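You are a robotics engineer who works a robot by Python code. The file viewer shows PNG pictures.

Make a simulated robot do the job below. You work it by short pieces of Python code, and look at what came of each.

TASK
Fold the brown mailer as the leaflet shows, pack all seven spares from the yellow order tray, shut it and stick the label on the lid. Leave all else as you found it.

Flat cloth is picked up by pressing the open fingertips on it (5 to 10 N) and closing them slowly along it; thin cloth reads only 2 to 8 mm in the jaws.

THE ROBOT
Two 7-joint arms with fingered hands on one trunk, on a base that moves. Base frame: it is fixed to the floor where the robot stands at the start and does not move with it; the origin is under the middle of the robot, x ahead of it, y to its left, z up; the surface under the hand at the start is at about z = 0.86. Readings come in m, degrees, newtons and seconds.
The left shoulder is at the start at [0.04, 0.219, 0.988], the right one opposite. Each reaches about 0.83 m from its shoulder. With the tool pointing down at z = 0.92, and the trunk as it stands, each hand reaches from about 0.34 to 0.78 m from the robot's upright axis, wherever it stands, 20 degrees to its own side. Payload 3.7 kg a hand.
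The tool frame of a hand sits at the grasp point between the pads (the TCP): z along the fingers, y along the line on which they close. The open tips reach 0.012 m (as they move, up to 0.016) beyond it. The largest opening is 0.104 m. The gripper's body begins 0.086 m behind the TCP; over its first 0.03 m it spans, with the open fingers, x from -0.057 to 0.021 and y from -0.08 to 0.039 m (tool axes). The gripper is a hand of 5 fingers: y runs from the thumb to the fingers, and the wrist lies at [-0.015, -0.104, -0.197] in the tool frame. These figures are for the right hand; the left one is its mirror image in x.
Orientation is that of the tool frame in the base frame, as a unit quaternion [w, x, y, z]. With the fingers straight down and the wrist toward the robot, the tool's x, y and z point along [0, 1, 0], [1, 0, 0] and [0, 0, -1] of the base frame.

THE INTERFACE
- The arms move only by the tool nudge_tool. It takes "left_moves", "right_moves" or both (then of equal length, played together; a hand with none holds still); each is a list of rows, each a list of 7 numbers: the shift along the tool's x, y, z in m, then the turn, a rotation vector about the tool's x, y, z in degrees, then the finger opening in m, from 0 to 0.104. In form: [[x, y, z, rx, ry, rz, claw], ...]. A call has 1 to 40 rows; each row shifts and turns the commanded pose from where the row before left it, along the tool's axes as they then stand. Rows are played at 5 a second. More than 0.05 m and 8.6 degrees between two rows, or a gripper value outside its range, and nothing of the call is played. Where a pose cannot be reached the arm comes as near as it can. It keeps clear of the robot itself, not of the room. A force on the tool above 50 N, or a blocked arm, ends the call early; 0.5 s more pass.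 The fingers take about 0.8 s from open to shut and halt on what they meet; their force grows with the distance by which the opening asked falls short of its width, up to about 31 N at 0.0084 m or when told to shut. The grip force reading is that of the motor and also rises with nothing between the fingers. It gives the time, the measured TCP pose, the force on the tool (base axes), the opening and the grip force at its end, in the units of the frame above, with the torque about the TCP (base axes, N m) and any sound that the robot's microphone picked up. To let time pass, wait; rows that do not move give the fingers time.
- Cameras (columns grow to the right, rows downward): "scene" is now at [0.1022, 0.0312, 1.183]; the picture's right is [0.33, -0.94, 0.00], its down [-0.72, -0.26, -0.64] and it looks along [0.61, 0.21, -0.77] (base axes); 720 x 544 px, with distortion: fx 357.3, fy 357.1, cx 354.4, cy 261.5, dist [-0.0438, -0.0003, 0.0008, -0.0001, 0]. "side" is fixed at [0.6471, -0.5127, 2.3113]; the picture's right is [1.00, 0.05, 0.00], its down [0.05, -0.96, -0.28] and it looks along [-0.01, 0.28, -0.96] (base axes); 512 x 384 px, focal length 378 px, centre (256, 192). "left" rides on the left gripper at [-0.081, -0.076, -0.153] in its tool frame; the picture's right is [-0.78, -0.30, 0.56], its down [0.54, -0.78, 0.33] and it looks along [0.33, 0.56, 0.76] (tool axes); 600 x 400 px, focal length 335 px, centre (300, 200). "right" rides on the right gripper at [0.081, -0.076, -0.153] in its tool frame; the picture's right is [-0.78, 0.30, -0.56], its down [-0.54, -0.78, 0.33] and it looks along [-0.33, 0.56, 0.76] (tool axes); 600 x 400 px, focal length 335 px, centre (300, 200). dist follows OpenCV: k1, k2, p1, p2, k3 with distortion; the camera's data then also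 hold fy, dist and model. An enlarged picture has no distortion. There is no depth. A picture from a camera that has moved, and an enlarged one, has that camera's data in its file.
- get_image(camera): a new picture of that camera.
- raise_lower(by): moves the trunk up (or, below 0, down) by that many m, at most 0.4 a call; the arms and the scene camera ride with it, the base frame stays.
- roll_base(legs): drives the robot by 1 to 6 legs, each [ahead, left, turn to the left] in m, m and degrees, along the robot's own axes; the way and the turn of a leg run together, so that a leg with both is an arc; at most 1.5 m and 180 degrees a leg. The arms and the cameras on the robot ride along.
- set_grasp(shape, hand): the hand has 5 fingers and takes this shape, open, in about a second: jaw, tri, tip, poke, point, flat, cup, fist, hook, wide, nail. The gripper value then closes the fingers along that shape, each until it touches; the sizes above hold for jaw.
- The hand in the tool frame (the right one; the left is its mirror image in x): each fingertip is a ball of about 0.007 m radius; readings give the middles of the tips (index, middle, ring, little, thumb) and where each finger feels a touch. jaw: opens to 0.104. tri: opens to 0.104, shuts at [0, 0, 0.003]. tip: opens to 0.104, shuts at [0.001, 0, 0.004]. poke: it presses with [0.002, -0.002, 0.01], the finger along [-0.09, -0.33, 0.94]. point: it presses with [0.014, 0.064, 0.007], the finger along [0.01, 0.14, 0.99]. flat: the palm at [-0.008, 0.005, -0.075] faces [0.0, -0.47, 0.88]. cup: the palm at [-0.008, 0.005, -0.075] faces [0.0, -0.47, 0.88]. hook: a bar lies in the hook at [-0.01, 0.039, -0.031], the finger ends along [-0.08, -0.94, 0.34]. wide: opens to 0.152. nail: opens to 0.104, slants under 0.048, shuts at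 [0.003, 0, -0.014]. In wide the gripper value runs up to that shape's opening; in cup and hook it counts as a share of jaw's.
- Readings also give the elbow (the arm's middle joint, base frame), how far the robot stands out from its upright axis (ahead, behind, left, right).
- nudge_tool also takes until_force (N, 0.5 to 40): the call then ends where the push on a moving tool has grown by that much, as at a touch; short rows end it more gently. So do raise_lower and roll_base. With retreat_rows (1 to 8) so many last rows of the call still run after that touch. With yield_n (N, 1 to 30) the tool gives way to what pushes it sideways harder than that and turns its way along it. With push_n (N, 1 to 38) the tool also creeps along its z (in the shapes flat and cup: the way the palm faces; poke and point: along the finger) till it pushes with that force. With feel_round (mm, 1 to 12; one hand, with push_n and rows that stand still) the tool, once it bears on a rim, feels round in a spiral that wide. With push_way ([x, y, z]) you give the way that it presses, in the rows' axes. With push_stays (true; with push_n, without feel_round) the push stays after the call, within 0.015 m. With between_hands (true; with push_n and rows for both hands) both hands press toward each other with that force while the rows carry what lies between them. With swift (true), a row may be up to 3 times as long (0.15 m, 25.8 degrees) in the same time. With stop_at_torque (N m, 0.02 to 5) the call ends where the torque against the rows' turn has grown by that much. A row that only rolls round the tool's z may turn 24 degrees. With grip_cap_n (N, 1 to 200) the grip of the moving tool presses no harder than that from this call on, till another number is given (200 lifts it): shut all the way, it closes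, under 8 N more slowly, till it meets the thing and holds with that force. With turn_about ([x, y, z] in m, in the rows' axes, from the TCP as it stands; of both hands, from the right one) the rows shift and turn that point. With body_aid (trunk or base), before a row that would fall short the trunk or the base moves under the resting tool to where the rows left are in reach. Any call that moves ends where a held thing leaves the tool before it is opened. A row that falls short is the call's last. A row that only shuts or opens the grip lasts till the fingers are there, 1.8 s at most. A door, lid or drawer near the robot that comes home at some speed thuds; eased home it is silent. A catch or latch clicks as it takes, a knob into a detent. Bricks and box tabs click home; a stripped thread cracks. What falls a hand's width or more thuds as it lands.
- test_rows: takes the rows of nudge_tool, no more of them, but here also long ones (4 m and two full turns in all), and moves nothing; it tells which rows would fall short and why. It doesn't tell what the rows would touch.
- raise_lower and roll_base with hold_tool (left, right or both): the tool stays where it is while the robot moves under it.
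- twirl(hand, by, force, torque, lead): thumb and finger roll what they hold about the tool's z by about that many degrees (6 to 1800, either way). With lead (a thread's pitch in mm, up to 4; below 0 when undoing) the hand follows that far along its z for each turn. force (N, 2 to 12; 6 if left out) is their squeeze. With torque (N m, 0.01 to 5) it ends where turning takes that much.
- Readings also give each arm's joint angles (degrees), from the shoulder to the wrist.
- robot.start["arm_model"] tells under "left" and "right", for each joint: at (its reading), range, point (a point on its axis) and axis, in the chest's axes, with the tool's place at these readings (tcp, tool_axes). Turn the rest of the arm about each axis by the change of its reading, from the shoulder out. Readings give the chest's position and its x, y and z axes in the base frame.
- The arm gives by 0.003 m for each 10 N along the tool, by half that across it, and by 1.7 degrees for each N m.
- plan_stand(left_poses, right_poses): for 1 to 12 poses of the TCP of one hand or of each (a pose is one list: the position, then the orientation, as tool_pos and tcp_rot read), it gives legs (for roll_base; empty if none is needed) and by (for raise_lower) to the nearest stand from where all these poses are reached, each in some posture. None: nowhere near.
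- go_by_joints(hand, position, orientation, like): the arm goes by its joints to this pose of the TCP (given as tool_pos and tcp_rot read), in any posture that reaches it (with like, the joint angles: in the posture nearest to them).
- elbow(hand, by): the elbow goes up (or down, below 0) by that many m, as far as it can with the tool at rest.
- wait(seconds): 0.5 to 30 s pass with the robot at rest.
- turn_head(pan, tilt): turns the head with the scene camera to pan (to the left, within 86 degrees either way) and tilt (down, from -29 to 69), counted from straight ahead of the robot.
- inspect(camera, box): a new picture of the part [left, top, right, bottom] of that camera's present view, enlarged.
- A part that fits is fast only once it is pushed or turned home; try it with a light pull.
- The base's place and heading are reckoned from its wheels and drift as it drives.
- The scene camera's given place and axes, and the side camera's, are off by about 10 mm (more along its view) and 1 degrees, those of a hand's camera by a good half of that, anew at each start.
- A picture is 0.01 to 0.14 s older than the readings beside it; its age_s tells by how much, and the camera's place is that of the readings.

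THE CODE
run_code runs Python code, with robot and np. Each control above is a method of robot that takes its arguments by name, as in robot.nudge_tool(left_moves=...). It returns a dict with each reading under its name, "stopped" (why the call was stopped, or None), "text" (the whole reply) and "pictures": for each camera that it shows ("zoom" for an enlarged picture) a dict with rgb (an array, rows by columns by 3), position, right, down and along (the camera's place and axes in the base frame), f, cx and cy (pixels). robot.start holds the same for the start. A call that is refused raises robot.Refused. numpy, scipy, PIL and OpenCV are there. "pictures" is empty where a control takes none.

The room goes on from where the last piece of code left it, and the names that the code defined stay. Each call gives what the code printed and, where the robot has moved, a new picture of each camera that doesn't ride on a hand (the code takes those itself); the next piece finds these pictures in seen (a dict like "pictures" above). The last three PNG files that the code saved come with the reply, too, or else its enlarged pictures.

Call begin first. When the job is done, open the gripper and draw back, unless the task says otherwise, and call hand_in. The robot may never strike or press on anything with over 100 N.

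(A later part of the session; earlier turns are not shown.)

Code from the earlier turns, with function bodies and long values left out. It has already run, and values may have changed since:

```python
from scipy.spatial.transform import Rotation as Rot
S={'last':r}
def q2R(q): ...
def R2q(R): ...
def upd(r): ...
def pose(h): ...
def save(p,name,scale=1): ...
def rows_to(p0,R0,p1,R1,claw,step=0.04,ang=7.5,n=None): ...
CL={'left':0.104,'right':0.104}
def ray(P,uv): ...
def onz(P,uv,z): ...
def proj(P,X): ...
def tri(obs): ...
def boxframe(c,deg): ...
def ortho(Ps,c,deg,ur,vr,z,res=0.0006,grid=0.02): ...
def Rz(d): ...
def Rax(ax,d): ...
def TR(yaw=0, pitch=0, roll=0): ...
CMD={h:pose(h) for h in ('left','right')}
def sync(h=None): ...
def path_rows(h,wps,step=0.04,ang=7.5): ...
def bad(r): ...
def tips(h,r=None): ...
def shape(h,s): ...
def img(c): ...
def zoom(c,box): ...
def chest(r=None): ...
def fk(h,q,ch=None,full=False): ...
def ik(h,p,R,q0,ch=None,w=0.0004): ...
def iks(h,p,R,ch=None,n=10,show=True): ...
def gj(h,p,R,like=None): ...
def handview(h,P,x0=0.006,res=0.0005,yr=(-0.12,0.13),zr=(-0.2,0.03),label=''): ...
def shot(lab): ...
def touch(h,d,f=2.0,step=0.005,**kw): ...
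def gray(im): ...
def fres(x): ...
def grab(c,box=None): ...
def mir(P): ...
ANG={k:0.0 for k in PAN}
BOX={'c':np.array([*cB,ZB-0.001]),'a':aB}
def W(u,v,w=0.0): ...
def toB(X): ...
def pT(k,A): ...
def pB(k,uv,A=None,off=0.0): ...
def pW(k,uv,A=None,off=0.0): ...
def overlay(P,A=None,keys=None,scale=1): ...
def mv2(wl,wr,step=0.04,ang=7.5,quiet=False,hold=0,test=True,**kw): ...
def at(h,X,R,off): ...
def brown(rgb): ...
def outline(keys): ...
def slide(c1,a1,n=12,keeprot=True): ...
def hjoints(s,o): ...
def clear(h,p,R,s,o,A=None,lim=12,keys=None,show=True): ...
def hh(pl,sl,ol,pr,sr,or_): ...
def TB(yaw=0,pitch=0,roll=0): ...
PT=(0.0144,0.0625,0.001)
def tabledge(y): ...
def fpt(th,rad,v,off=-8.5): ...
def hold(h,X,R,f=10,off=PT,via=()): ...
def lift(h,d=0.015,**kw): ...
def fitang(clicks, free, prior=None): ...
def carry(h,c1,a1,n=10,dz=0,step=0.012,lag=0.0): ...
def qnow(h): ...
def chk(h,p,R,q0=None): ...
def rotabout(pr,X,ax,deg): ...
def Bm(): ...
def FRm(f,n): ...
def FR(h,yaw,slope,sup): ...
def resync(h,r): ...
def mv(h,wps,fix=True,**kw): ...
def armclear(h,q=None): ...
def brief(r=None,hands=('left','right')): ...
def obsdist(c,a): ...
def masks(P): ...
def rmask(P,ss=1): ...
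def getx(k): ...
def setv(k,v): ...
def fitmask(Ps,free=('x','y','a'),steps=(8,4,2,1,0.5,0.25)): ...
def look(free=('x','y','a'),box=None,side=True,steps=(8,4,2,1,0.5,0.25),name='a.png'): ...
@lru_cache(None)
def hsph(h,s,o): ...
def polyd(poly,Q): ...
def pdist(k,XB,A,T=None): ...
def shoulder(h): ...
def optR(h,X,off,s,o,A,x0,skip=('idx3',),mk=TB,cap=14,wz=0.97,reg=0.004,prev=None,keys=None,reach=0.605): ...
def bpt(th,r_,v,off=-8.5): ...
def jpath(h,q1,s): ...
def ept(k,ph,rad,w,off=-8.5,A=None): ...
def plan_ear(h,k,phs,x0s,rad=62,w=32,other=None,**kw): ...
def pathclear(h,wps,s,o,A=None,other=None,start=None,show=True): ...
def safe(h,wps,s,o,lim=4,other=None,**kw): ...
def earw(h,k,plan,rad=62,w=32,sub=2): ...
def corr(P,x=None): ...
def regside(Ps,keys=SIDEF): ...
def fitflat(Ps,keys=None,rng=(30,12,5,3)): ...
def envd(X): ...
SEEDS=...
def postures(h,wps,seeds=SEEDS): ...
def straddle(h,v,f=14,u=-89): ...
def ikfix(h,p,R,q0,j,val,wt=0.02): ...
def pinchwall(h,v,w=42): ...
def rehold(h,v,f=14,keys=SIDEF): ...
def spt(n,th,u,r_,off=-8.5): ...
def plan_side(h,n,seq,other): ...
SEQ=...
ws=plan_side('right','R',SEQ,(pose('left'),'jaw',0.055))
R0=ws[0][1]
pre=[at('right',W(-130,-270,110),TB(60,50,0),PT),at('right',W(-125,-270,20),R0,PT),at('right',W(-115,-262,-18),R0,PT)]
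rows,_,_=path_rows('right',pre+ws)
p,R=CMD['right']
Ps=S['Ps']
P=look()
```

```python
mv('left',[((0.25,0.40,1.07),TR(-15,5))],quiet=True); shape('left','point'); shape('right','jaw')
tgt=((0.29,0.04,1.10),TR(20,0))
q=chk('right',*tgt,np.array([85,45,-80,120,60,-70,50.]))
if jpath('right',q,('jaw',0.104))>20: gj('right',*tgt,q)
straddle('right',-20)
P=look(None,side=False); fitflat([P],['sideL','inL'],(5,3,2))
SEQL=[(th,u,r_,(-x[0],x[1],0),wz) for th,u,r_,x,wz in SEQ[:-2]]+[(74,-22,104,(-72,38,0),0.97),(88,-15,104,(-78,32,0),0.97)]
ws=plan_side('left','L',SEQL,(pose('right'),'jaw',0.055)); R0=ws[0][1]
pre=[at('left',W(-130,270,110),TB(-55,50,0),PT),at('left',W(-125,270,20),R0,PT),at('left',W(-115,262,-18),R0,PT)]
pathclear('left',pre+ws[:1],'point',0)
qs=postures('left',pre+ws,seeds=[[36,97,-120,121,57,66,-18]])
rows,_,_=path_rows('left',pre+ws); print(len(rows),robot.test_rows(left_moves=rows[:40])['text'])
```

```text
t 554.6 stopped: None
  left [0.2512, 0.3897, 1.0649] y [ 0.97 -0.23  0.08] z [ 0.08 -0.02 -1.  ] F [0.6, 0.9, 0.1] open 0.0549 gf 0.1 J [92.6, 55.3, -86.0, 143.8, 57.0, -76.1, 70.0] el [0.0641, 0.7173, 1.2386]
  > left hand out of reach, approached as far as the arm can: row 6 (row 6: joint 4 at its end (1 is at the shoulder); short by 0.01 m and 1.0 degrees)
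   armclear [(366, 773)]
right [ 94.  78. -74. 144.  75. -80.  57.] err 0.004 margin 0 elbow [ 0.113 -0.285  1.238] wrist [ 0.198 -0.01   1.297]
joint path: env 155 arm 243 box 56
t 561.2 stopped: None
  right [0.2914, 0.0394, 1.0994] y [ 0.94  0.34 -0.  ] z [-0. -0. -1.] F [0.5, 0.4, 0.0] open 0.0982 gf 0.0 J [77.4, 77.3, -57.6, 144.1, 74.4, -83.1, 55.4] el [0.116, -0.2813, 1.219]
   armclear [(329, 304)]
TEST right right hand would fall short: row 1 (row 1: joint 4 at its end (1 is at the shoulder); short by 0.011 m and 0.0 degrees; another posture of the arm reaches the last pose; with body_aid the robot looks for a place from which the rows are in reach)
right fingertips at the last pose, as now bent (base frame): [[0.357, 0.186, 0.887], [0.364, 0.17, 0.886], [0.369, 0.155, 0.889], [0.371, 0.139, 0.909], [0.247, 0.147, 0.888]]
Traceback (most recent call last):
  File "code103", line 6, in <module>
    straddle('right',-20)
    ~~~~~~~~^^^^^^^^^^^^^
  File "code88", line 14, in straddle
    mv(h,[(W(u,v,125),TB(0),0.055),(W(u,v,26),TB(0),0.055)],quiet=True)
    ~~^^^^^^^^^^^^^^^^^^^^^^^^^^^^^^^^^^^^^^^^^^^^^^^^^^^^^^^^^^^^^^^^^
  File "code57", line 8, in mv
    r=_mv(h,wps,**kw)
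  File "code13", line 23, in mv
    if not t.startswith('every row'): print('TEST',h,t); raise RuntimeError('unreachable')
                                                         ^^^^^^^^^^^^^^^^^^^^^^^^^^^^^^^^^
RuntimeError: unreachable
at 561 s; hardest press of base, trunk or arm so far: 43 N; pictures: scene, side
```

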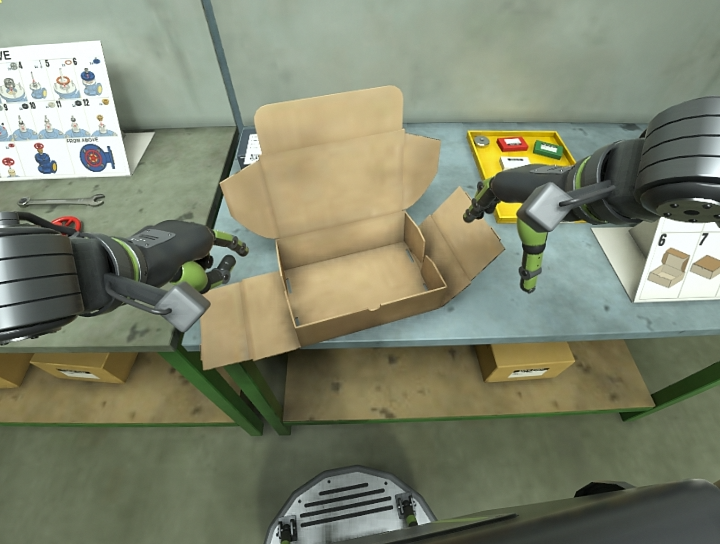

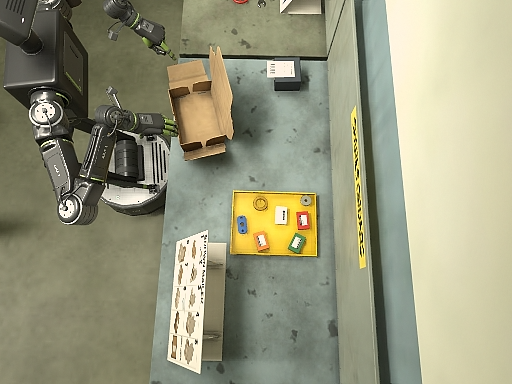

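```python
r=upd(robot.roll_base(legs=[[-0.06,0.0,-4]])); sync(); print(r['robot x, y, heading'])
P=look(side=True); fitflat([P],['sideL','inL'],(5,3,2)); 
mv('right',[((0.28,0.08,1.06),TR(20,0))],quiet=True,test=False)
straddle('right',-20)
SEQL=[(th,u,r_,(-x[0],x[1],0),wz) for th,u,r_,x,wz in SEQ[:-2]]+[(74,-22,104,(-72,38,0),0.97),(88,-15,104,(-78,32,0),0.97)]
ws=plan_side('left','L',SEQL,(pose('right'),'jaw',0.055)); R0=ws[0][1]
pre=[at('left',W(-130,270,110),TB(-55,50,0),PT),at('left',W(-125,270,20),R0,PT),at('left',W(-115,262,-18),R0,PT)]
pathclear('left',pre+ws[:1],'point',0)
qs=postures('left',pre+ws,seeds=[[36,97,-120,121,57,66,-18]])
rows,_,_=path_rows('left',pre+ws); print(len(rows),robot.test_rows(left_moves=rows[:40])['text'])
```

```text
[-0.1512, 0.2094, 5.4]
{'x': 385.6, 'y': 205.0, 'a': 17.2}
{'x': 386.8, 'y': 206.5, 'a': 17.2}
too few edges
resync right 3.9 0.5
right hold [-2.4, -2.7, 16.5] [-53.7898 -33.3498   8.8122]
-4 [-45.  62.   0.] clear 11 inL idx2 wrist [0.034 0.574 0.791] L 0.487
     hands 259
5 [-45.  66.  -1.] clear 5 inL idx2 wrist [0.039 0.576 0.795] L 0.486
     hands 247
15 [-47.  65.  -1.] clear 6 inL idx2 wrist [0.045 0.581 0.82 ] L 0.468
     hands 234
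28 [-49.  61.  -0.] clear 7 inL idx2 wrist [0.059 0.582 0.864] L 0.437
     hands 215
42 [-54.  55.  -0.] clear 8 inL idx2 wrist [0.086 0.583 0.909] L 0.414
     hands 197
58 [-60.  49.  -0.] clear 10 inL idx2 wrist [0.127 0.58  0.954] L 0.405
     hands 180
74 [-66.  43.   0.] clear 11 inL idx2 wrist [0.169 0.574 0.991] L 0.409
     hands 167
88 [-72.  38.   0.] clear 11 inL idx2 wrist [0.208 0.563 1.022] L 0.419
     hands 145
path [(107, 'front', 'idx3'), (41, 'inL', 'idx3'), (30, 'inL', 'idx3'), (9, 'inL', 'idx3')]
0 margin 23 arm [117 843] [  3.  86. -62. 121.  59.  42. -10.] -> [ 46.  61. -72. 101. -24.  19.  84.]
24 left hand would fall short: row 1, 2, 3, 4, 5, 6, 7, 8, 9, 10, 11, 12 (row 1: joint 4 at its end (1 is at the shoulder); short by 0.024 m and 7.0 degrees; another posture of the arm reaches the last pose; with body_aid the robot looks for a place from which the rows are in reach)
left fingertips at the last pose, as now bent (base frame): [[0.332, 0.339, 0.966], [0.299, 0.427, 0.97], [0.308, 0.44, 0.972], [0.316, 0.449, 0.975], [0.305, 0.372, 0.968]]
at 570 s; hardest press of base, trunk or arm so far: 43 N; pictures: scene, side, a.png, s_a.png
```

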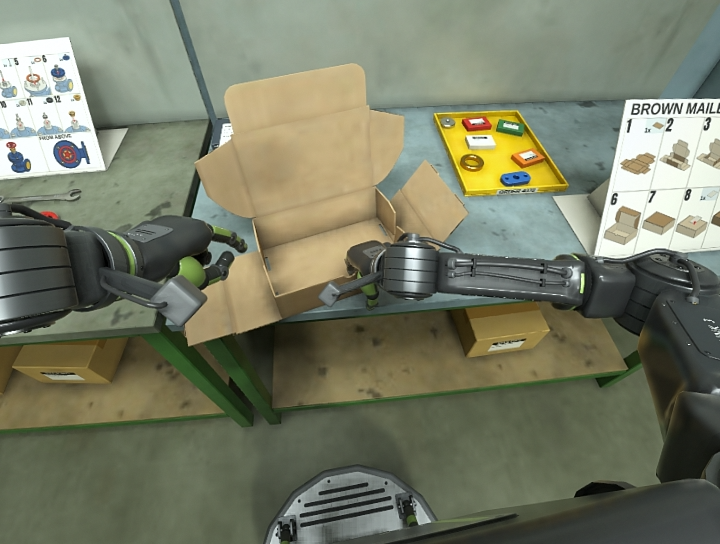

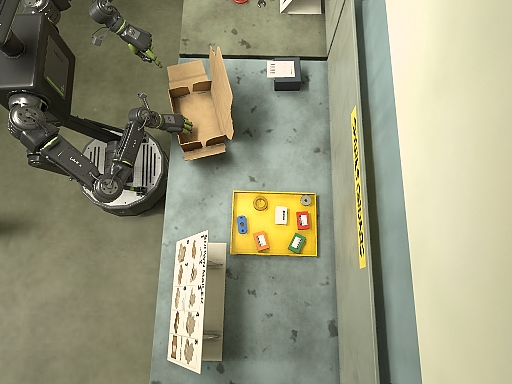

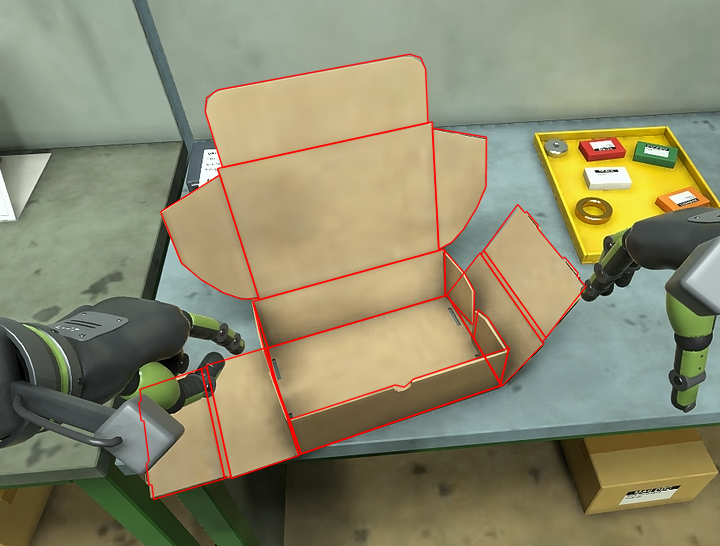

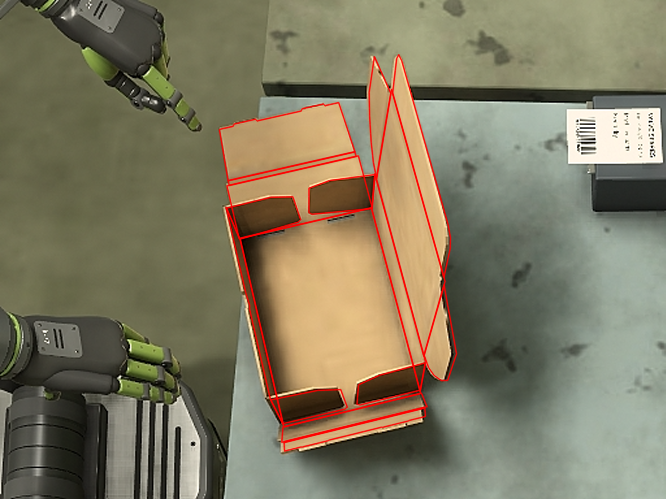

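```python
w0=at('left',W(-130,290,170),TB(-58,45,0),PT); q=chk('left',*w0,qs[0])
if jpath('left',q,('point',0))>30: gj('left',*w0,q)
safe('left',pre+ws[:1],'point',0,step=0.025); print(toB(tips('left'))[0])
mv('left',ws[1:],step=0.01,hold=2); print(toB(tips('left'))[0])
ANG['sideL']=88; P=look(None,side=True)
```

```text
left [ 11. 102. -64. 129.  57.  39.   3.] err 0.000 margin 15 elbow [-0.162  0.742  1.275] wrist [0.001 0.636 1.055]
joint path: env 159 arm 257 box 82
t 573.7 stopped: None
  left [0.1531, 0.4863, 0.989] y [ 0.54 -0.46  0.7 ] z [ 0.53 -0.46 -0.71] F [-0.2, -0.4, 0.2] open 0.0 gf 0.1 J [11.6, 102.1, -63.7, 129.7, 57.7, 38.1, 2.5] el [-0.1592, 0.7443, 1.2728]
  > right_touch: [[0.0094, 0.0368, 0.012], [-0.009, 0.0329, 0.0116], -, -, -]
   armclear [(284, 883)]
path [(108, 'inL', 'mid2'), (41, 'inL', 'idx3'), (30, 'inL', 'idx3'), (9, 'inL', 'idx3')]
t 577.1 stopped: None
  left [0.2249, 0.4575, 0.7907] y [ 0.41 -0.22  0.89] z [ 0.79 -0.41 -0.46] F [-0.5, -0.6, 0.0] open 0.0 gf 0.0 J [10.7, 53.1, -72.0, 82.2, 54.6, 60.0, -9.4] el [-0.1115, 0.6772, 1.0236]
  > right_touch: [[0.01, 0.0371, 0.012], [-0.0092, 0.0346, 0.0128], -, -, -]
   armclear [(187, 883)]
[-69.4081 257.6276 -15.6443]
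t 583.4 stopped: None
  left [0.313, 0.3893, 0.931] y [ 0.45 -0.65  0.62] z [ 0.36 -0.5  -0.79] F [-0.1, 0.9, 0.0] open 0.0 gf 0.1 J [69.4, 61.9, -102.1, 102.1, 21.5, 17.9, 45.2] el [-0.0036, 0.714, 1.1626]
  > left_touch: [[-0.0189, 0.07, 0.0047], -, -, -, -]
  > right_touch: [[0.0096, 0.0374, 0.0119], [-0.0092, 0.034, 0.0111], -, -, -]
   armclear [(127, 841)]
[-14.3579 144.6761 107.6336]
at 583 s; hardest press of base, trunk or arm so far: 43 N; pictures: scene, side, a.png, s_a.png
```

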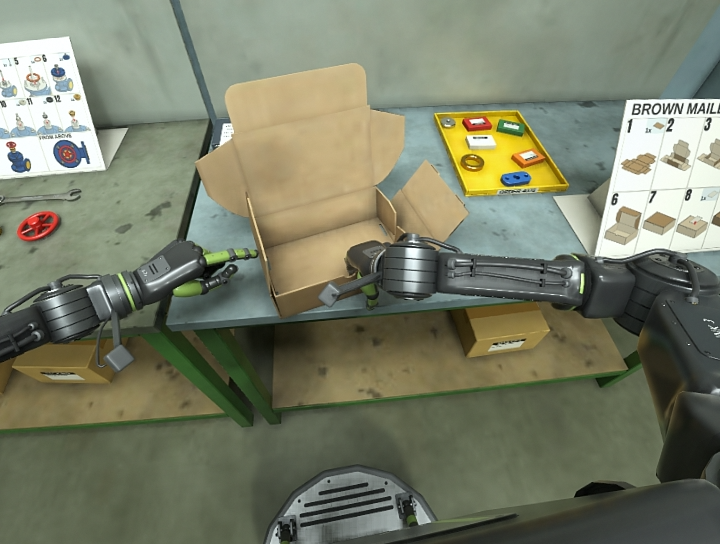

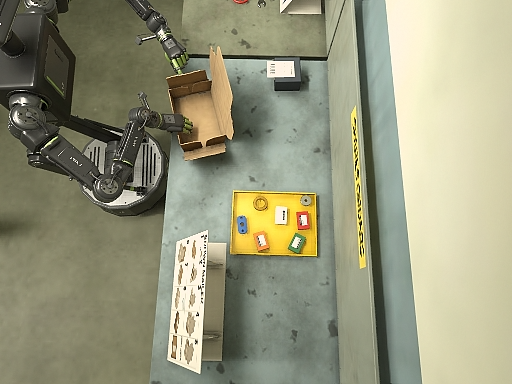

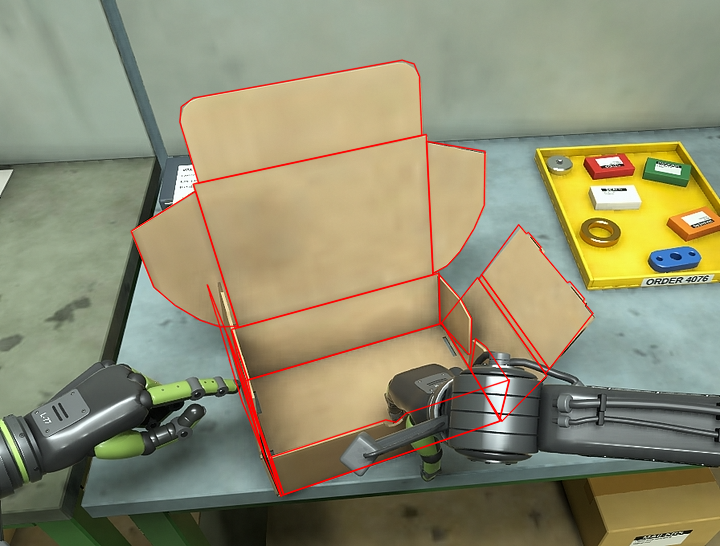

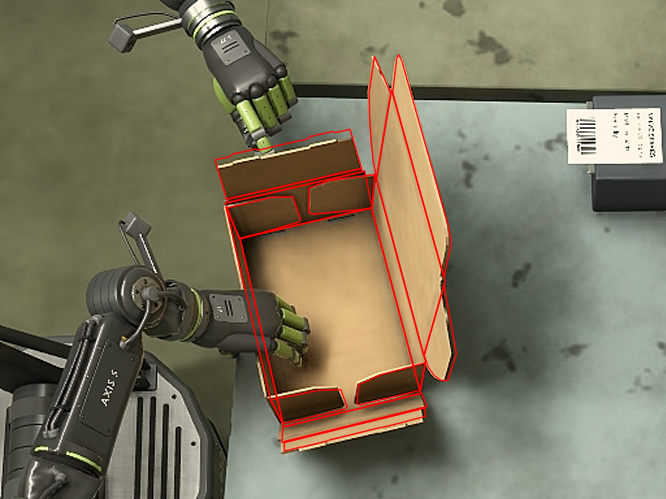

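```python
mv('left',[ws[6],ws[5],ws[4],at('left',spt('L',28,-45,115),ws[4][1],PT),at('left',W(-70,300,90),TB(-65,45,0),PT)],step=0.015,quiet=True)
ANG['sideL']=45
def jawpose(h,n,Xt,o,pitch,u=0):
    sv=1 if n=='L' else -1; R=TB(-90*sv,pitch); return (*at(h,Xt,R,(-0.011,0.0066+0.5*o,0.004)),o)
def roll_plan(h,n,show=True):
    sv=1 if n=='L' else -1; out=[]
    for th,rho,d,pitch,o in [(36,0,50,48,0.04),(48,0,50,48,0.04),(62,2,52,44,0.04),(76,5,54,38,0.045),(88,10,56,32,0.05),(90,30,58,28,0.055),(90,50,58,24,0.06),(90,70,58,21,0.066),(90,88,58,19,None),(90,104,58,15,None),(90,120,57,11,None),(90,135,56,7,None),(90,150,55,4,None),(90,162,54,2,None),(90,172,53,0,None)]:
        A={**ANG,'side'+n:th,'rim'+n:rho/2,'in'+n:rho/2}; Xt=pW('in'+n,(0,sv*(217+d)),A,-8.3)[0]
        if o is None: o=((141.5-abs(toB(Xt)[1]))/np.cos(np.radians(pitch))-13.2)/1000
        w=jawpose(h,n,Xt,o,pitch); out.append(w); A['side'+n]=max(th,ANG['side'+n])
        if show:
            th_=toB(w[0]+w[1]@[0,-0.0066-0.5*o,0.002]); c=clear(h,w[0],w[1],'jaw',round(o,3),A,lim=6,show=False)
            print(th,rho,'o %.3f'%o,'tip',toB(Xt).round(0),'thumb',th_.round(0),{k:(str(v[0]),v[1]) for k,v in c.items()})
    return out
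RW=roll_plan('left','L')
print([hh(w[:2],'jaw',round(w[2],3),pose('right'),'jaw',0.055)[2] for w in RW])
qs=postures('left',RW[::2],seeds=SEEDS[:3])
```

```text
36 0 o 0.040 tip [ -0. 246.  73.] thumb [-11. 283.  34.] {}
48 0 o 0.040 tip [ -0. 229.  95.] thumb [-11. 266.  57.] {'inL': ('mid2', -6.6)}
62 2 o 0.040 tip [ -0. 202. 118.] thumb [-11. 242.  83.] {'inL': ('mid2', -6.2)}
76 5 o 0.045 tip [ -0. 169. 135.] thumb [-11. 216. 100.] {'inL': ('mid2', -2.5)}
88 10 o 0.050 tip [ -0. 135. 142.] thumb [-11. 189. 110.] {'inL': ('mid3', -0.0)}
90 30 o 0.055 tip [  0. 108. 139.] thumb [-11. 170. 109.] {'inL': ('mid3', 0.1)}
90 50 o 0.060 tip [ -0.  90. 128.] thumb [-11. 158. 100.] {'inL': ('mid3', 0.2)}
90 70 o 0.066 tip [  0.  76. 111.] thumb [-11. 151.  85.] {'inL': ('mid3', 0.3)}
90 88 o 0.063 tip [-0. 69. 93.] thumb [-11. 142.  70.] {'efL': ('th3', 3.2), 'sideL': ('th3', 2.6), 'rimL': ('th3', 5.4), 'inL': ('mid3', 0.4)}
90 104 o 0.063 tip [ 0. 68. 76.] thumb [-11. 142.  59.] {'efL': ('th3', 1.7), 'sideL': ('th3', 2.7), 'inL': ('mid3', 0.6)}
90 120 o 0.057 tip [-0. 72. 60.] thumb [-11. 142.  49.] {'efL': ('th3', 1.4), 'sideL': ('th3', 2.4), 'inL': ('mid3', 0.5)}
90 135 o 0.049 tip [-0. 80. 47.] thumb [-11. 142.  41.] {'efL': ('th3', 1.6), 'sideL': ('th3', 2.5), 'inL': ('idx3', 0.7)}
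90 150 o 0.038 tip [-0. 91. 36.] thumb [-11. 142.  35.] {'efL': ('th3', 1.5), 'sideL': ('th3', 2.4), 'inL': ('idx3', 0.5)}
90 162 o 0.028 tip [ -0. 101.  30.] thumb [-11. 142.  31.] {'efL': ('th3', 1.5), 'sideL': ('th3', 2.4), 'inL': ('idx3', 0.6)}
90 172 o 0.019 tip [  0. 109.  27.] thumb [-11. 142.  29.] {'efL': ('th3', 1.5), 'sideL': ('th3', 2.4), 'inL': ('idx3', 0.6)}
[229, 209, 185, 162, 144, 120, 100, 83, 74, 73, 79, 81, 86, 92, 93]
0 margin 28 arm [ 66 696] [ 40.  55. -61.  73. -17.  64.  70.] -> [ 68.  35. -81.  86. -87.  53. 144.]
1 margin 33 arm [ 66 696] [ 20.  33.  -7.  73. 118. -82. -87.] -> [ 58.  33. -66.  86.  84. -62. -36.]
at 588 s; hardest press of base, trunk or arm so far: 43 N; pictures: scene, side
```

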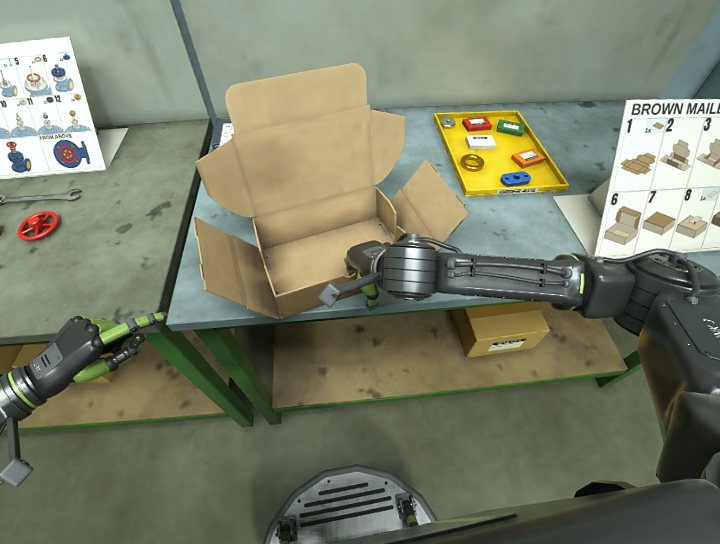

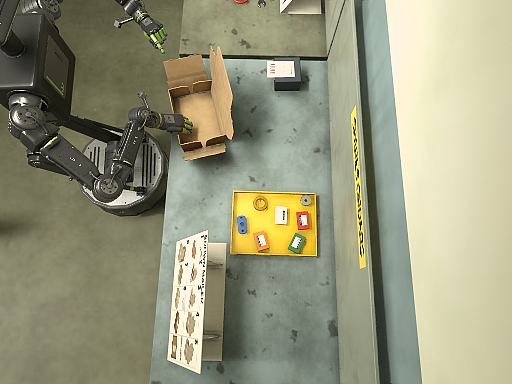

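```python
ROLL=[(34,0,66,48,0.055),(48,0,66,48,0.055),(62,2,66,44,0.055),(76,5,65,38,0.055),(88,10,63,32,0.055),(90,30,61,28,0.055),(90,50,59,24,0.063),(90,70,58,21,0.063),(90,88,58,19,None),(90,104,58,15,None),(90,120,57,11,None),(90,135,56,7,None),(90,150,55,4,None),(90,162,54,2,None),(90,172,53,0,None)]
def roll_plan(h,n,show=False):
    sv=1 if n=='L' else -1; out=[]
    for th,rho,d,pitch,o in ROLL:
        A={**ANG,'side'+n:th,'rim'+n:rho/2,'in'+n:rho/2}; Xt=pW('in'+n,(0,sv*(217+d)),A,-8.3)[0]
        if o is None: o=((140.5-abs(toB(Xt)[1]))/np.cos(np.radians(pitch))-13.2)/1000
        w=jawpose(h,n,Xt,o,pitch); out.append(w)
    return out
def fine(h,wps,step=0.008):
    p,R=CMD[h]; o=CL[h]; oq=o; out=[]
    for w in wps:
        n=max(1,int(np.ceil(np.linalg.norm(w[0]-p)/step))); rv=Rot.from_matrix(R.T@w[1]).as_rotvec()
        for t in np.arange(1,n+1)/n:
            oo=o+(w[2]-o)*t
            if abs(oo-oq)>=0.0032: oq=oo
            out.append((p+(w[0]-p)*t,R@Rot.from_rotvec(rv*t).as_matrix(),oq))
        p,R,o=w
    return out
shape('left','jaw'); mv('left',[(None,None,0.055)],hold=2,quiet=True)
RW=roll_plan('left','L')
pre=[(RW[0][0]+Bm()@[-0.03,0.04,0.012],RW[0][1])]
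safe('left',pre+[RW[0][:2]],'jaw',0.055,step=0.025)
rows,_,_=path_rows('left',RW[1:]); print(len(rows),robot.test_rows(left_moves=rows[:40])['text'])
```

```text
path [(40, 'env', 'th3'), (19, 'inL', 'mid2')]
t 592.9 stopped: None
  left [0.2914, 0.4775, 0.9184] y [ 0.2  -0.63  0.75] z [ 0.23 -0.71 -0.66] F [0.1, 0.4, -0.8] open 0.0546 gf 0.1 J [50.1, 59.4, -78.0, 72.0, -4.4, 65.0, 61.3] el [-0.0183, 0.7058, 1.1082]
  > right_touch: [[0.0092, 0.0368, 0.0118], [-0.0095, 0.035, 0.0119], -, -, -]
   armclear [(69, 883)]
14 every row is in reach
left fingertips at the last pose, as now bent (base frame): [[0.344, 0.288, 0.892], [0.36, 0.292, 0.892], [0.376, 0.297, 0.896], [0.39, 0.3, 0.909], [0.329, 0.356, 0.893]]
at 593 s; hardest press of base, trunk or arm so far: 43 N; pictures: scene, side
```

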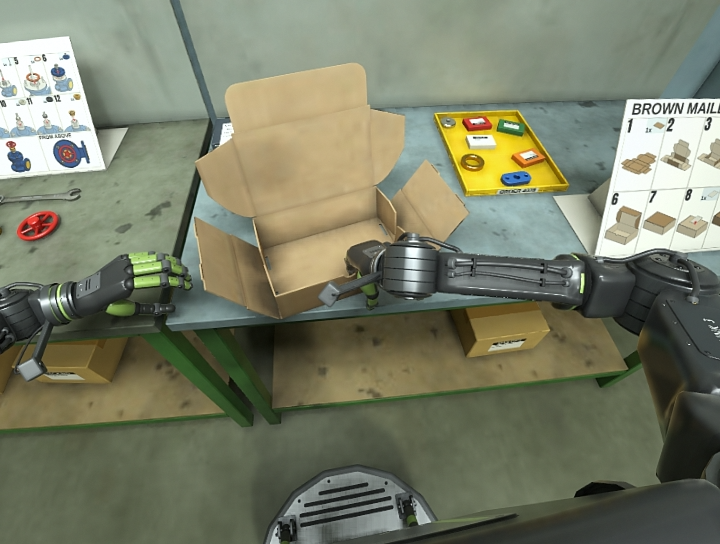

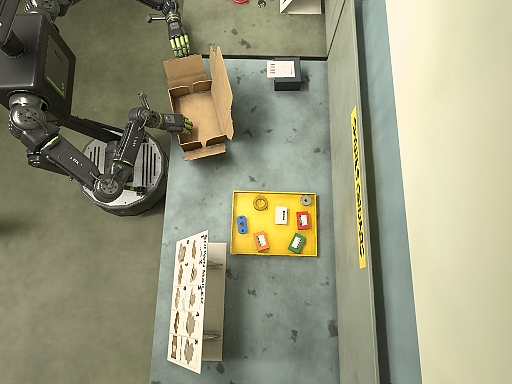

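```python
mv('left',fine('left',RW[1:8],0.01),hold=2,fix=False); print(toB(tips('left')))
ANG.update(sideL=90,rimL=35,inL=35); P=look(None,side=True,box=[200,150,420,330])
```

```text
t 598.4 stopped: None
  left [0.3432, 0.3116, 0.9667] y [ 0.27 -0.89  0.36] z [ 0.11 -0.34 -0.93] F [-0.1, 0.7, 1.3] open 0.0626 gf 0.1 J [85.6, 43.4, -104.0, 91.7, -39.0, 29.7, 112.6] el [0.0892, 0.6565, 1.198]
  > left_touch: [-, [0.0063, 0.0381, 0.0124], -, -, -]
  > right_touch: [[0.0088, 0.0371, 0.012], [-0.009, 0.0334, 0.0117], -, -, -]
   armclear [(206, 748)]
[[-16.3939  74.5277 115.1886]
 [  0.209   76.2812 114.5183]
 [ 16.4824  76.208  118.5272]
 [ 31.11    80.4222 128.5818]
 [-11.1878 148.8931  86.8142]]
at 598 s; hardest press of base, trunk or arm so far: 43 N; pictures: scene, side, a.png, s_a.png
```

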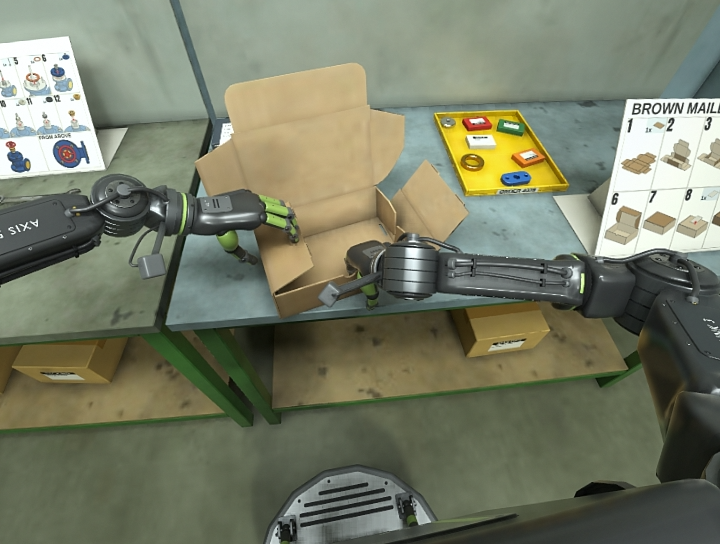

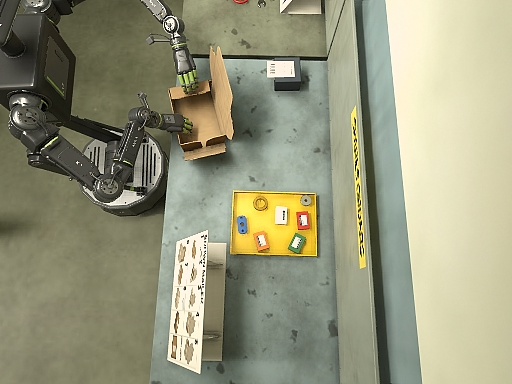

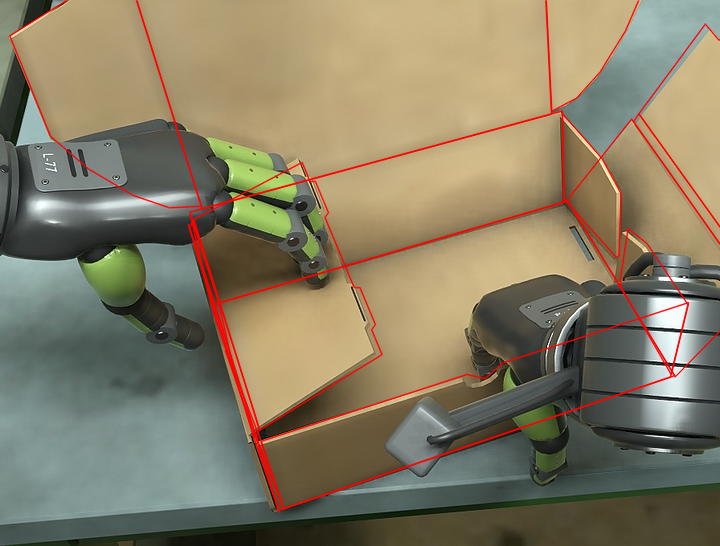

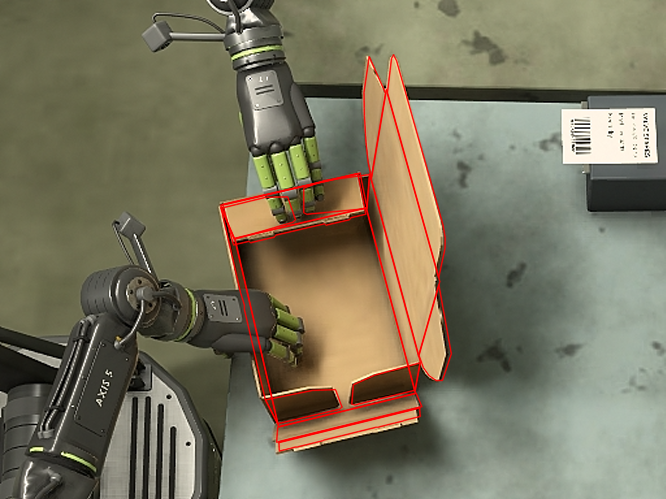

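```python
mv('left',fine('left',RW[8:12],0.007),hold=2,fix=False); print(toB(tips('left')))
ANG.update(sideL=90,rimL=67,inL=67); P=look(None,side=False,box=[200,170,400,330]); save(grab('right'),'r.png',1.5); save(grab('left'),'l.png',1.5)
```

```text
t 601.3 stopped: None
  left [0.3437, 0.3073, 0.9144] y [ 0.29 -0.95  0.13] z [ 0.04 -0.12 -0.99] F [0.9, 2.0, 5.1] open 0.0532 gf 4.9 J [92.9, 33.3, -118.5, 87.8, -46.4, 27.4, 124.8] el [0.1279, 0.6131, 1.2293]
  > left_touch: [[-0.0059, 0.031, 0.008], -, -, -, [0.0007, -0.0264, 0.0045]]
  > right_touch: [-, [-0.0093, 0.0345, 0.0117], -, -, -]
   armclear [(190, 704)]
[[-17.7667  74.5158  51.2814]
 [ -0.071   72.8878  52.0816]
 [ 15.4094  76.8558  56.3843]
 [ 31.8478  75.3231  68.8623]
 [-11.1103 141.776   44.3554]]
at 601 s; hardest press of base, trunk or arm so far: 43 N; pictures: scene, side, a.png, r.png, l.png
```

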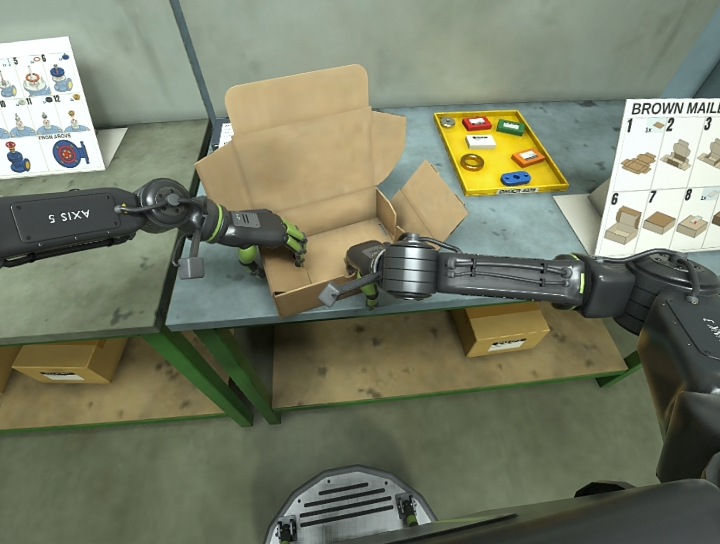

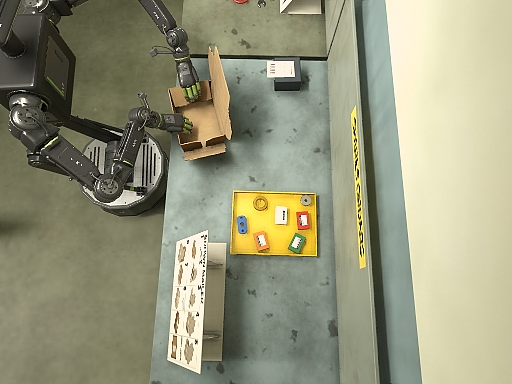

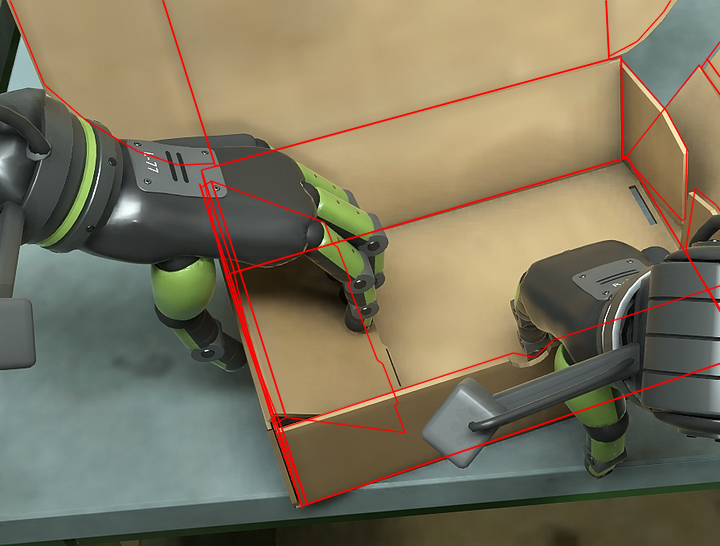

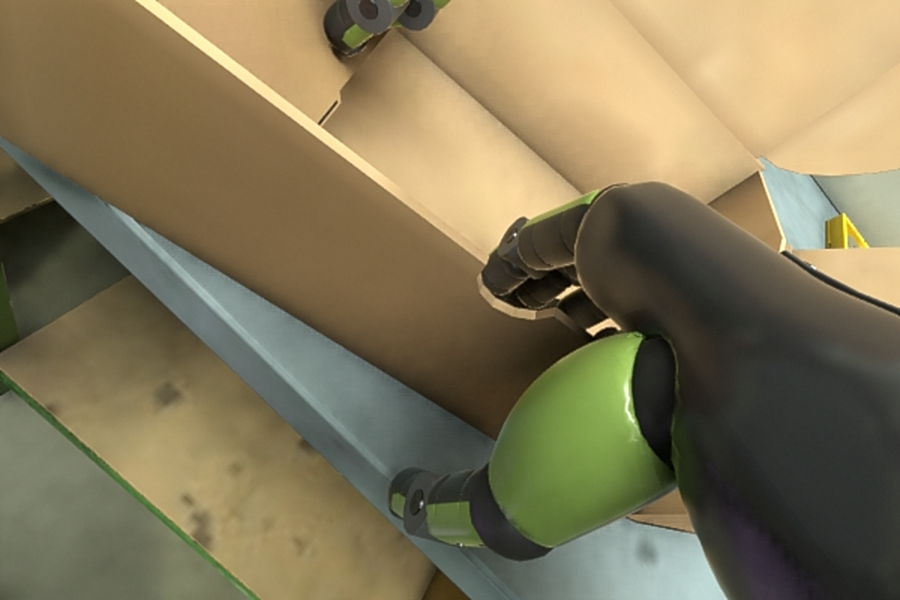

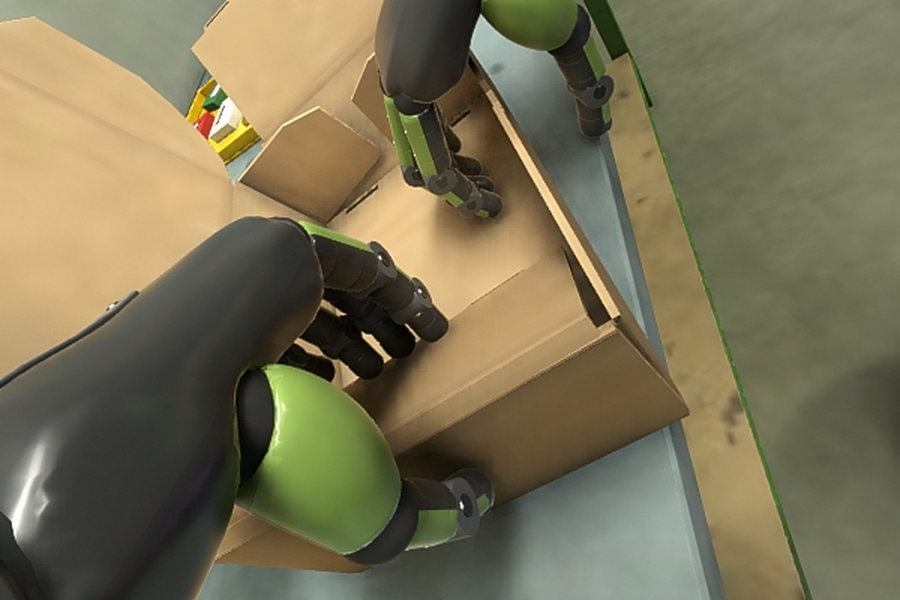

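```python
mv('left',fine('left',RW[12:14],0.005),hold=3,fix=False); print(toB(tips('left')))
a=grab('left')
mv('left',fine('left',RW[14:],0.005),hold=3,fix=False); print(toB(tips('left')))
ANG.update(sideL=90,rimL=86,inL=86); P=look(None,side=False,box=[200,170,400,330]); save(np.vstack([a['rgb'],grab('left')['rgb']]),'l.png',1.3)
```

```text
t 603.0 stopped: None
  left [0.3433, 0.3128, 0.9068] y [ 0.29 -0.96  0.06] z [ 0.03 -0.05 -1.  ] F [-0.6, -4.5, 14.3] open 0.0552 gf 5.0 J [95.0, 31.0, -122.0, 87.0, -48.0, 27.6, 127.7] el [0.1351, 0.6048, 1.238]
  > left_touch: [[-0.0062, 0.034, 0.0068], [0.0105, 0.0361, 0.0109], [0.0287, 0.0318, 0.005], -, -]
  > right_touch: [-, [-0.009, 0.035, 0.0126], -, -, -]
   armclear [(190, 694)]
[[-16.9662  77.1945  42.5629]
 [  0.1223  76.539   43.2585]
 [ 16.9843  80.078   47.0012]
 [ 32.7949  79.4418  59.3997]
 [ -9.8952 146.3126  39.7516]]
t 604.3 stopped: None
  left [0.3415, 0.3143, 0.9057] y [ 0.29 -0.96  0.03] z [ 0.03 -0.03 -1.  ] F [-0.3, -7.1, 17.1] open 0.0566 gf 5.3 J [96.4, 30.3, -123.7, 87.3, -48.8, 27.4, 129.5] el [0.1369, 0.6027, 1.2426]
  > left_touch: [[-0.006, 0.035, 0.0072], [0.0107, 0.0394, 0.0118], [0.0267, 0.0329, 0.0042], -, -]
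  > right_touch: [-, [-0.0106, 0.0338, 0.0119], -, -, -]
   armclear [(193, 692)]
[[-17.17    77.9777  40.1637]
 [ -0.39    75.7867  41.2597]
 [ 15.1688  80.8493  43.7922]
 [ 31.6081  81.1794  57.5072]
 [-11.2918 148.3866  39.5353]]
at 605 s; hardest press of base, trunk or arm so far: 43 N; pictures: scene, side, a.png, l.png
```

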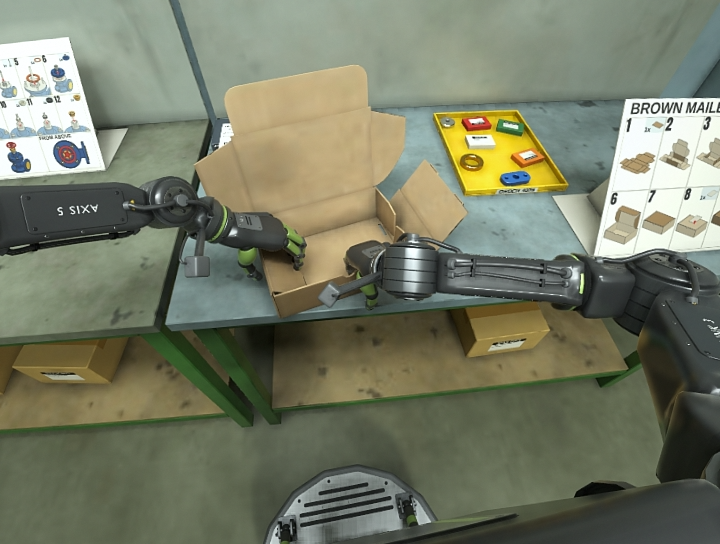

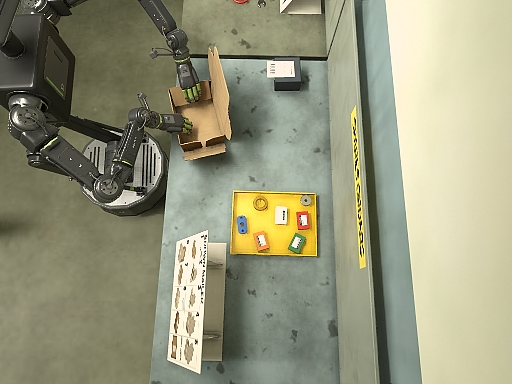

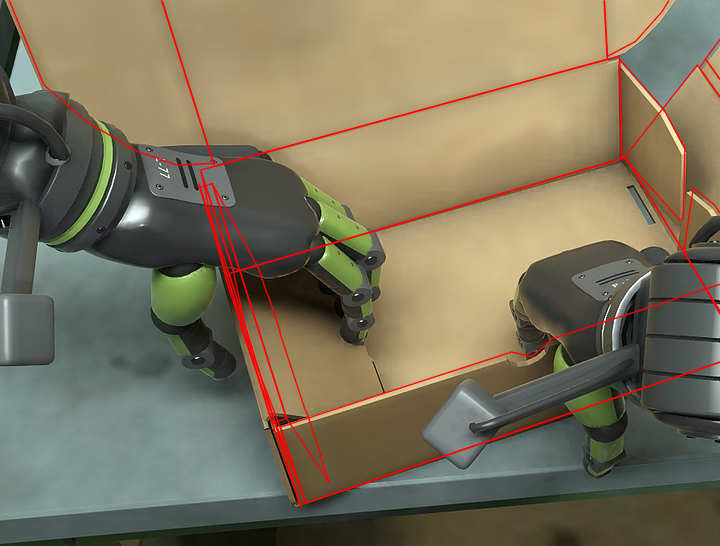

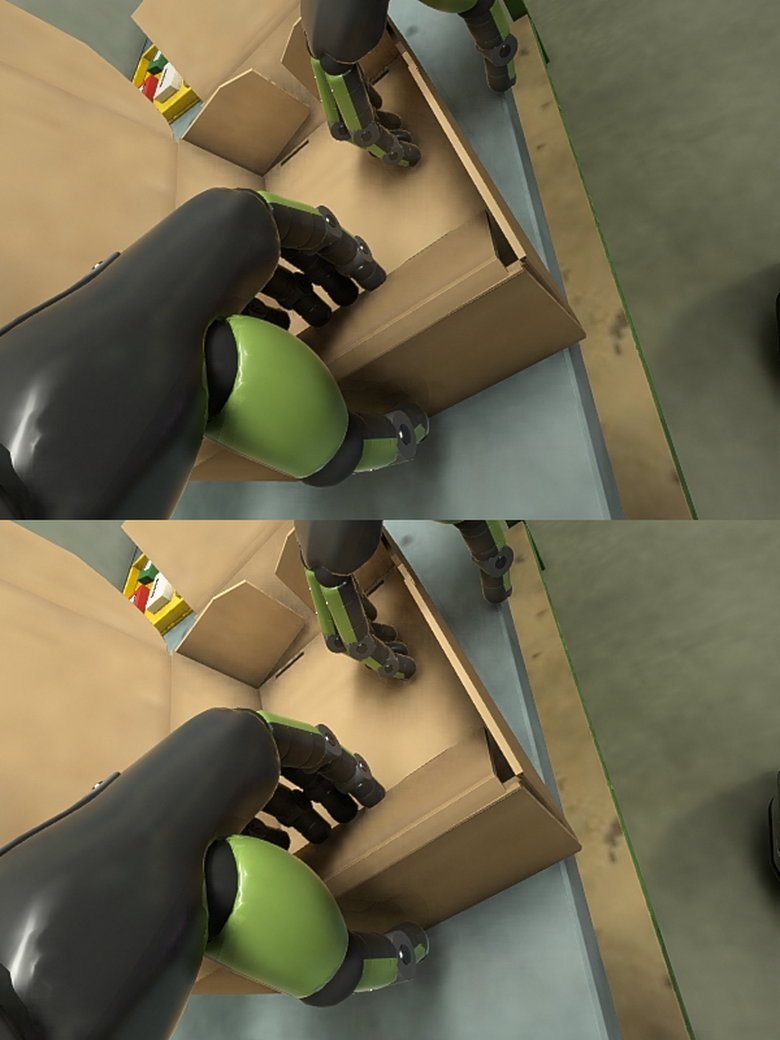

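```python
a=grab('scene',[255,270,315,315]); b=grab('left',[330,130,450,230]); c=grab('side',[168,72,222,112])
save(a,'a.png'); save(b,'b.png'); save(c,'c.png',1.4)
print(S['last']['left_moment'],S['last']['left_fingertips'])
```

```text
[-0.64, -0.24, -0.12] [[-0.0058, 0.0383, 0.004], [0.011, 0.0405, 0.0033], [0.0266, 0.0355, 0.0009], [0.0433, 0.0356, -0.0125], [0.0, -0.0321, 0.0024]]
at 607 s; hardest press of base, trunk or arm so far: 43 N; pictures: a.png, b.png, c.png
```

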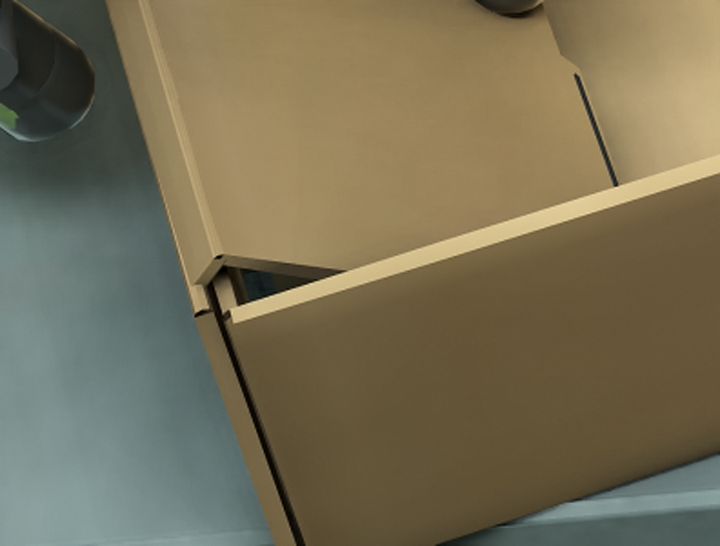

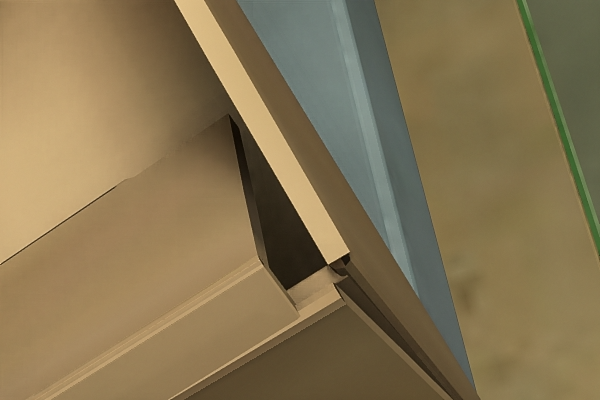

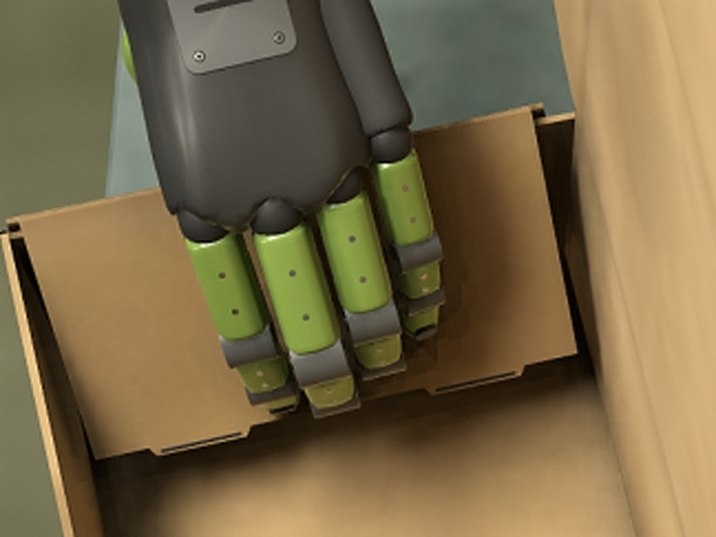

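```python
back=[(RW[11][0],RW[11][1],0.058),(RW[10][0],RW[10][1],0.062),(RW[9][0],RW[9][1],0.066),(RW[8][0],RW[8][1],0.066)]
mv('left',back,step=0.008,hold=2,fix=False); print(toB(tips('left')))
a=grab('scene',[225,190,345,315]); b=grab('left')
mv('left',[(RW[7][0],RW[7][1],0.066),(RW[6][0],RW[6][1],0.066)],step=0.01,hold=2,fix=False)
c=grab('scene',[225,190,345,315]); d=grab('side',[168,72,222,112])
save(np.hstack([a['rgb'],c['rgb']]),'a.png'); save(b,'b.png',1.5); save(d,'c.png',1.4)
```

```text
t 611.9 stopped: None
  left [0.3451, 0.3047, 0.9499] y [ 0.28 -0.9   0.33] z [ 0.1  -0.31 -0.95] F [-1.2, 1.1, -0.2] open 0.0649 gf 0.0 J [86.0, 40.9, -106.7, 90.5, -40.2, 28.1, 114.0] el [0.0989, 0.6454, 1.2011]
  > left_touch: [-, -, -, -, [-0.0001, -0.0346, 0.0047]]
  > right_touch: [[0.0098, 0.0377, 0.0119], [-0.0089, 0.0337, 0.0118], -, -, -]
   armclear [(194, 734)]
[[-16.7691  66.8958  96.6821]
 [ -0.4649  66.0391  96.3523]
 [ 16.8061  68.0442 100.3312]
 [ 32.6208  70.8956 112.894 ]
 [-11.0633 144.211   70.8911]]
t 613.3 stopped: None
  left [0.3375, 0.3238, 0.9811] y [ 0.27 -0.87  0.41] z [ 0.13 -0.39 -0.91] F [-0.2, -0.4, 0.4] open 0.0646 gf 0.1 J [84.6, 47.0, -101.4, 93.5, -36.6, 31.1, 109.8] el [0.0767, 0.6665, 1.1969]
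  > right_touch: [[0.0106, 0.0367, 0.0124], [-0.0087, 0.0342, 0.0113], -, -, -]
   armclear [(211, 767)]
at 613 s; hardest press of base, trunk or arm so far: 43 N; pictures: scene, side, a.png, b.png, c.png
```

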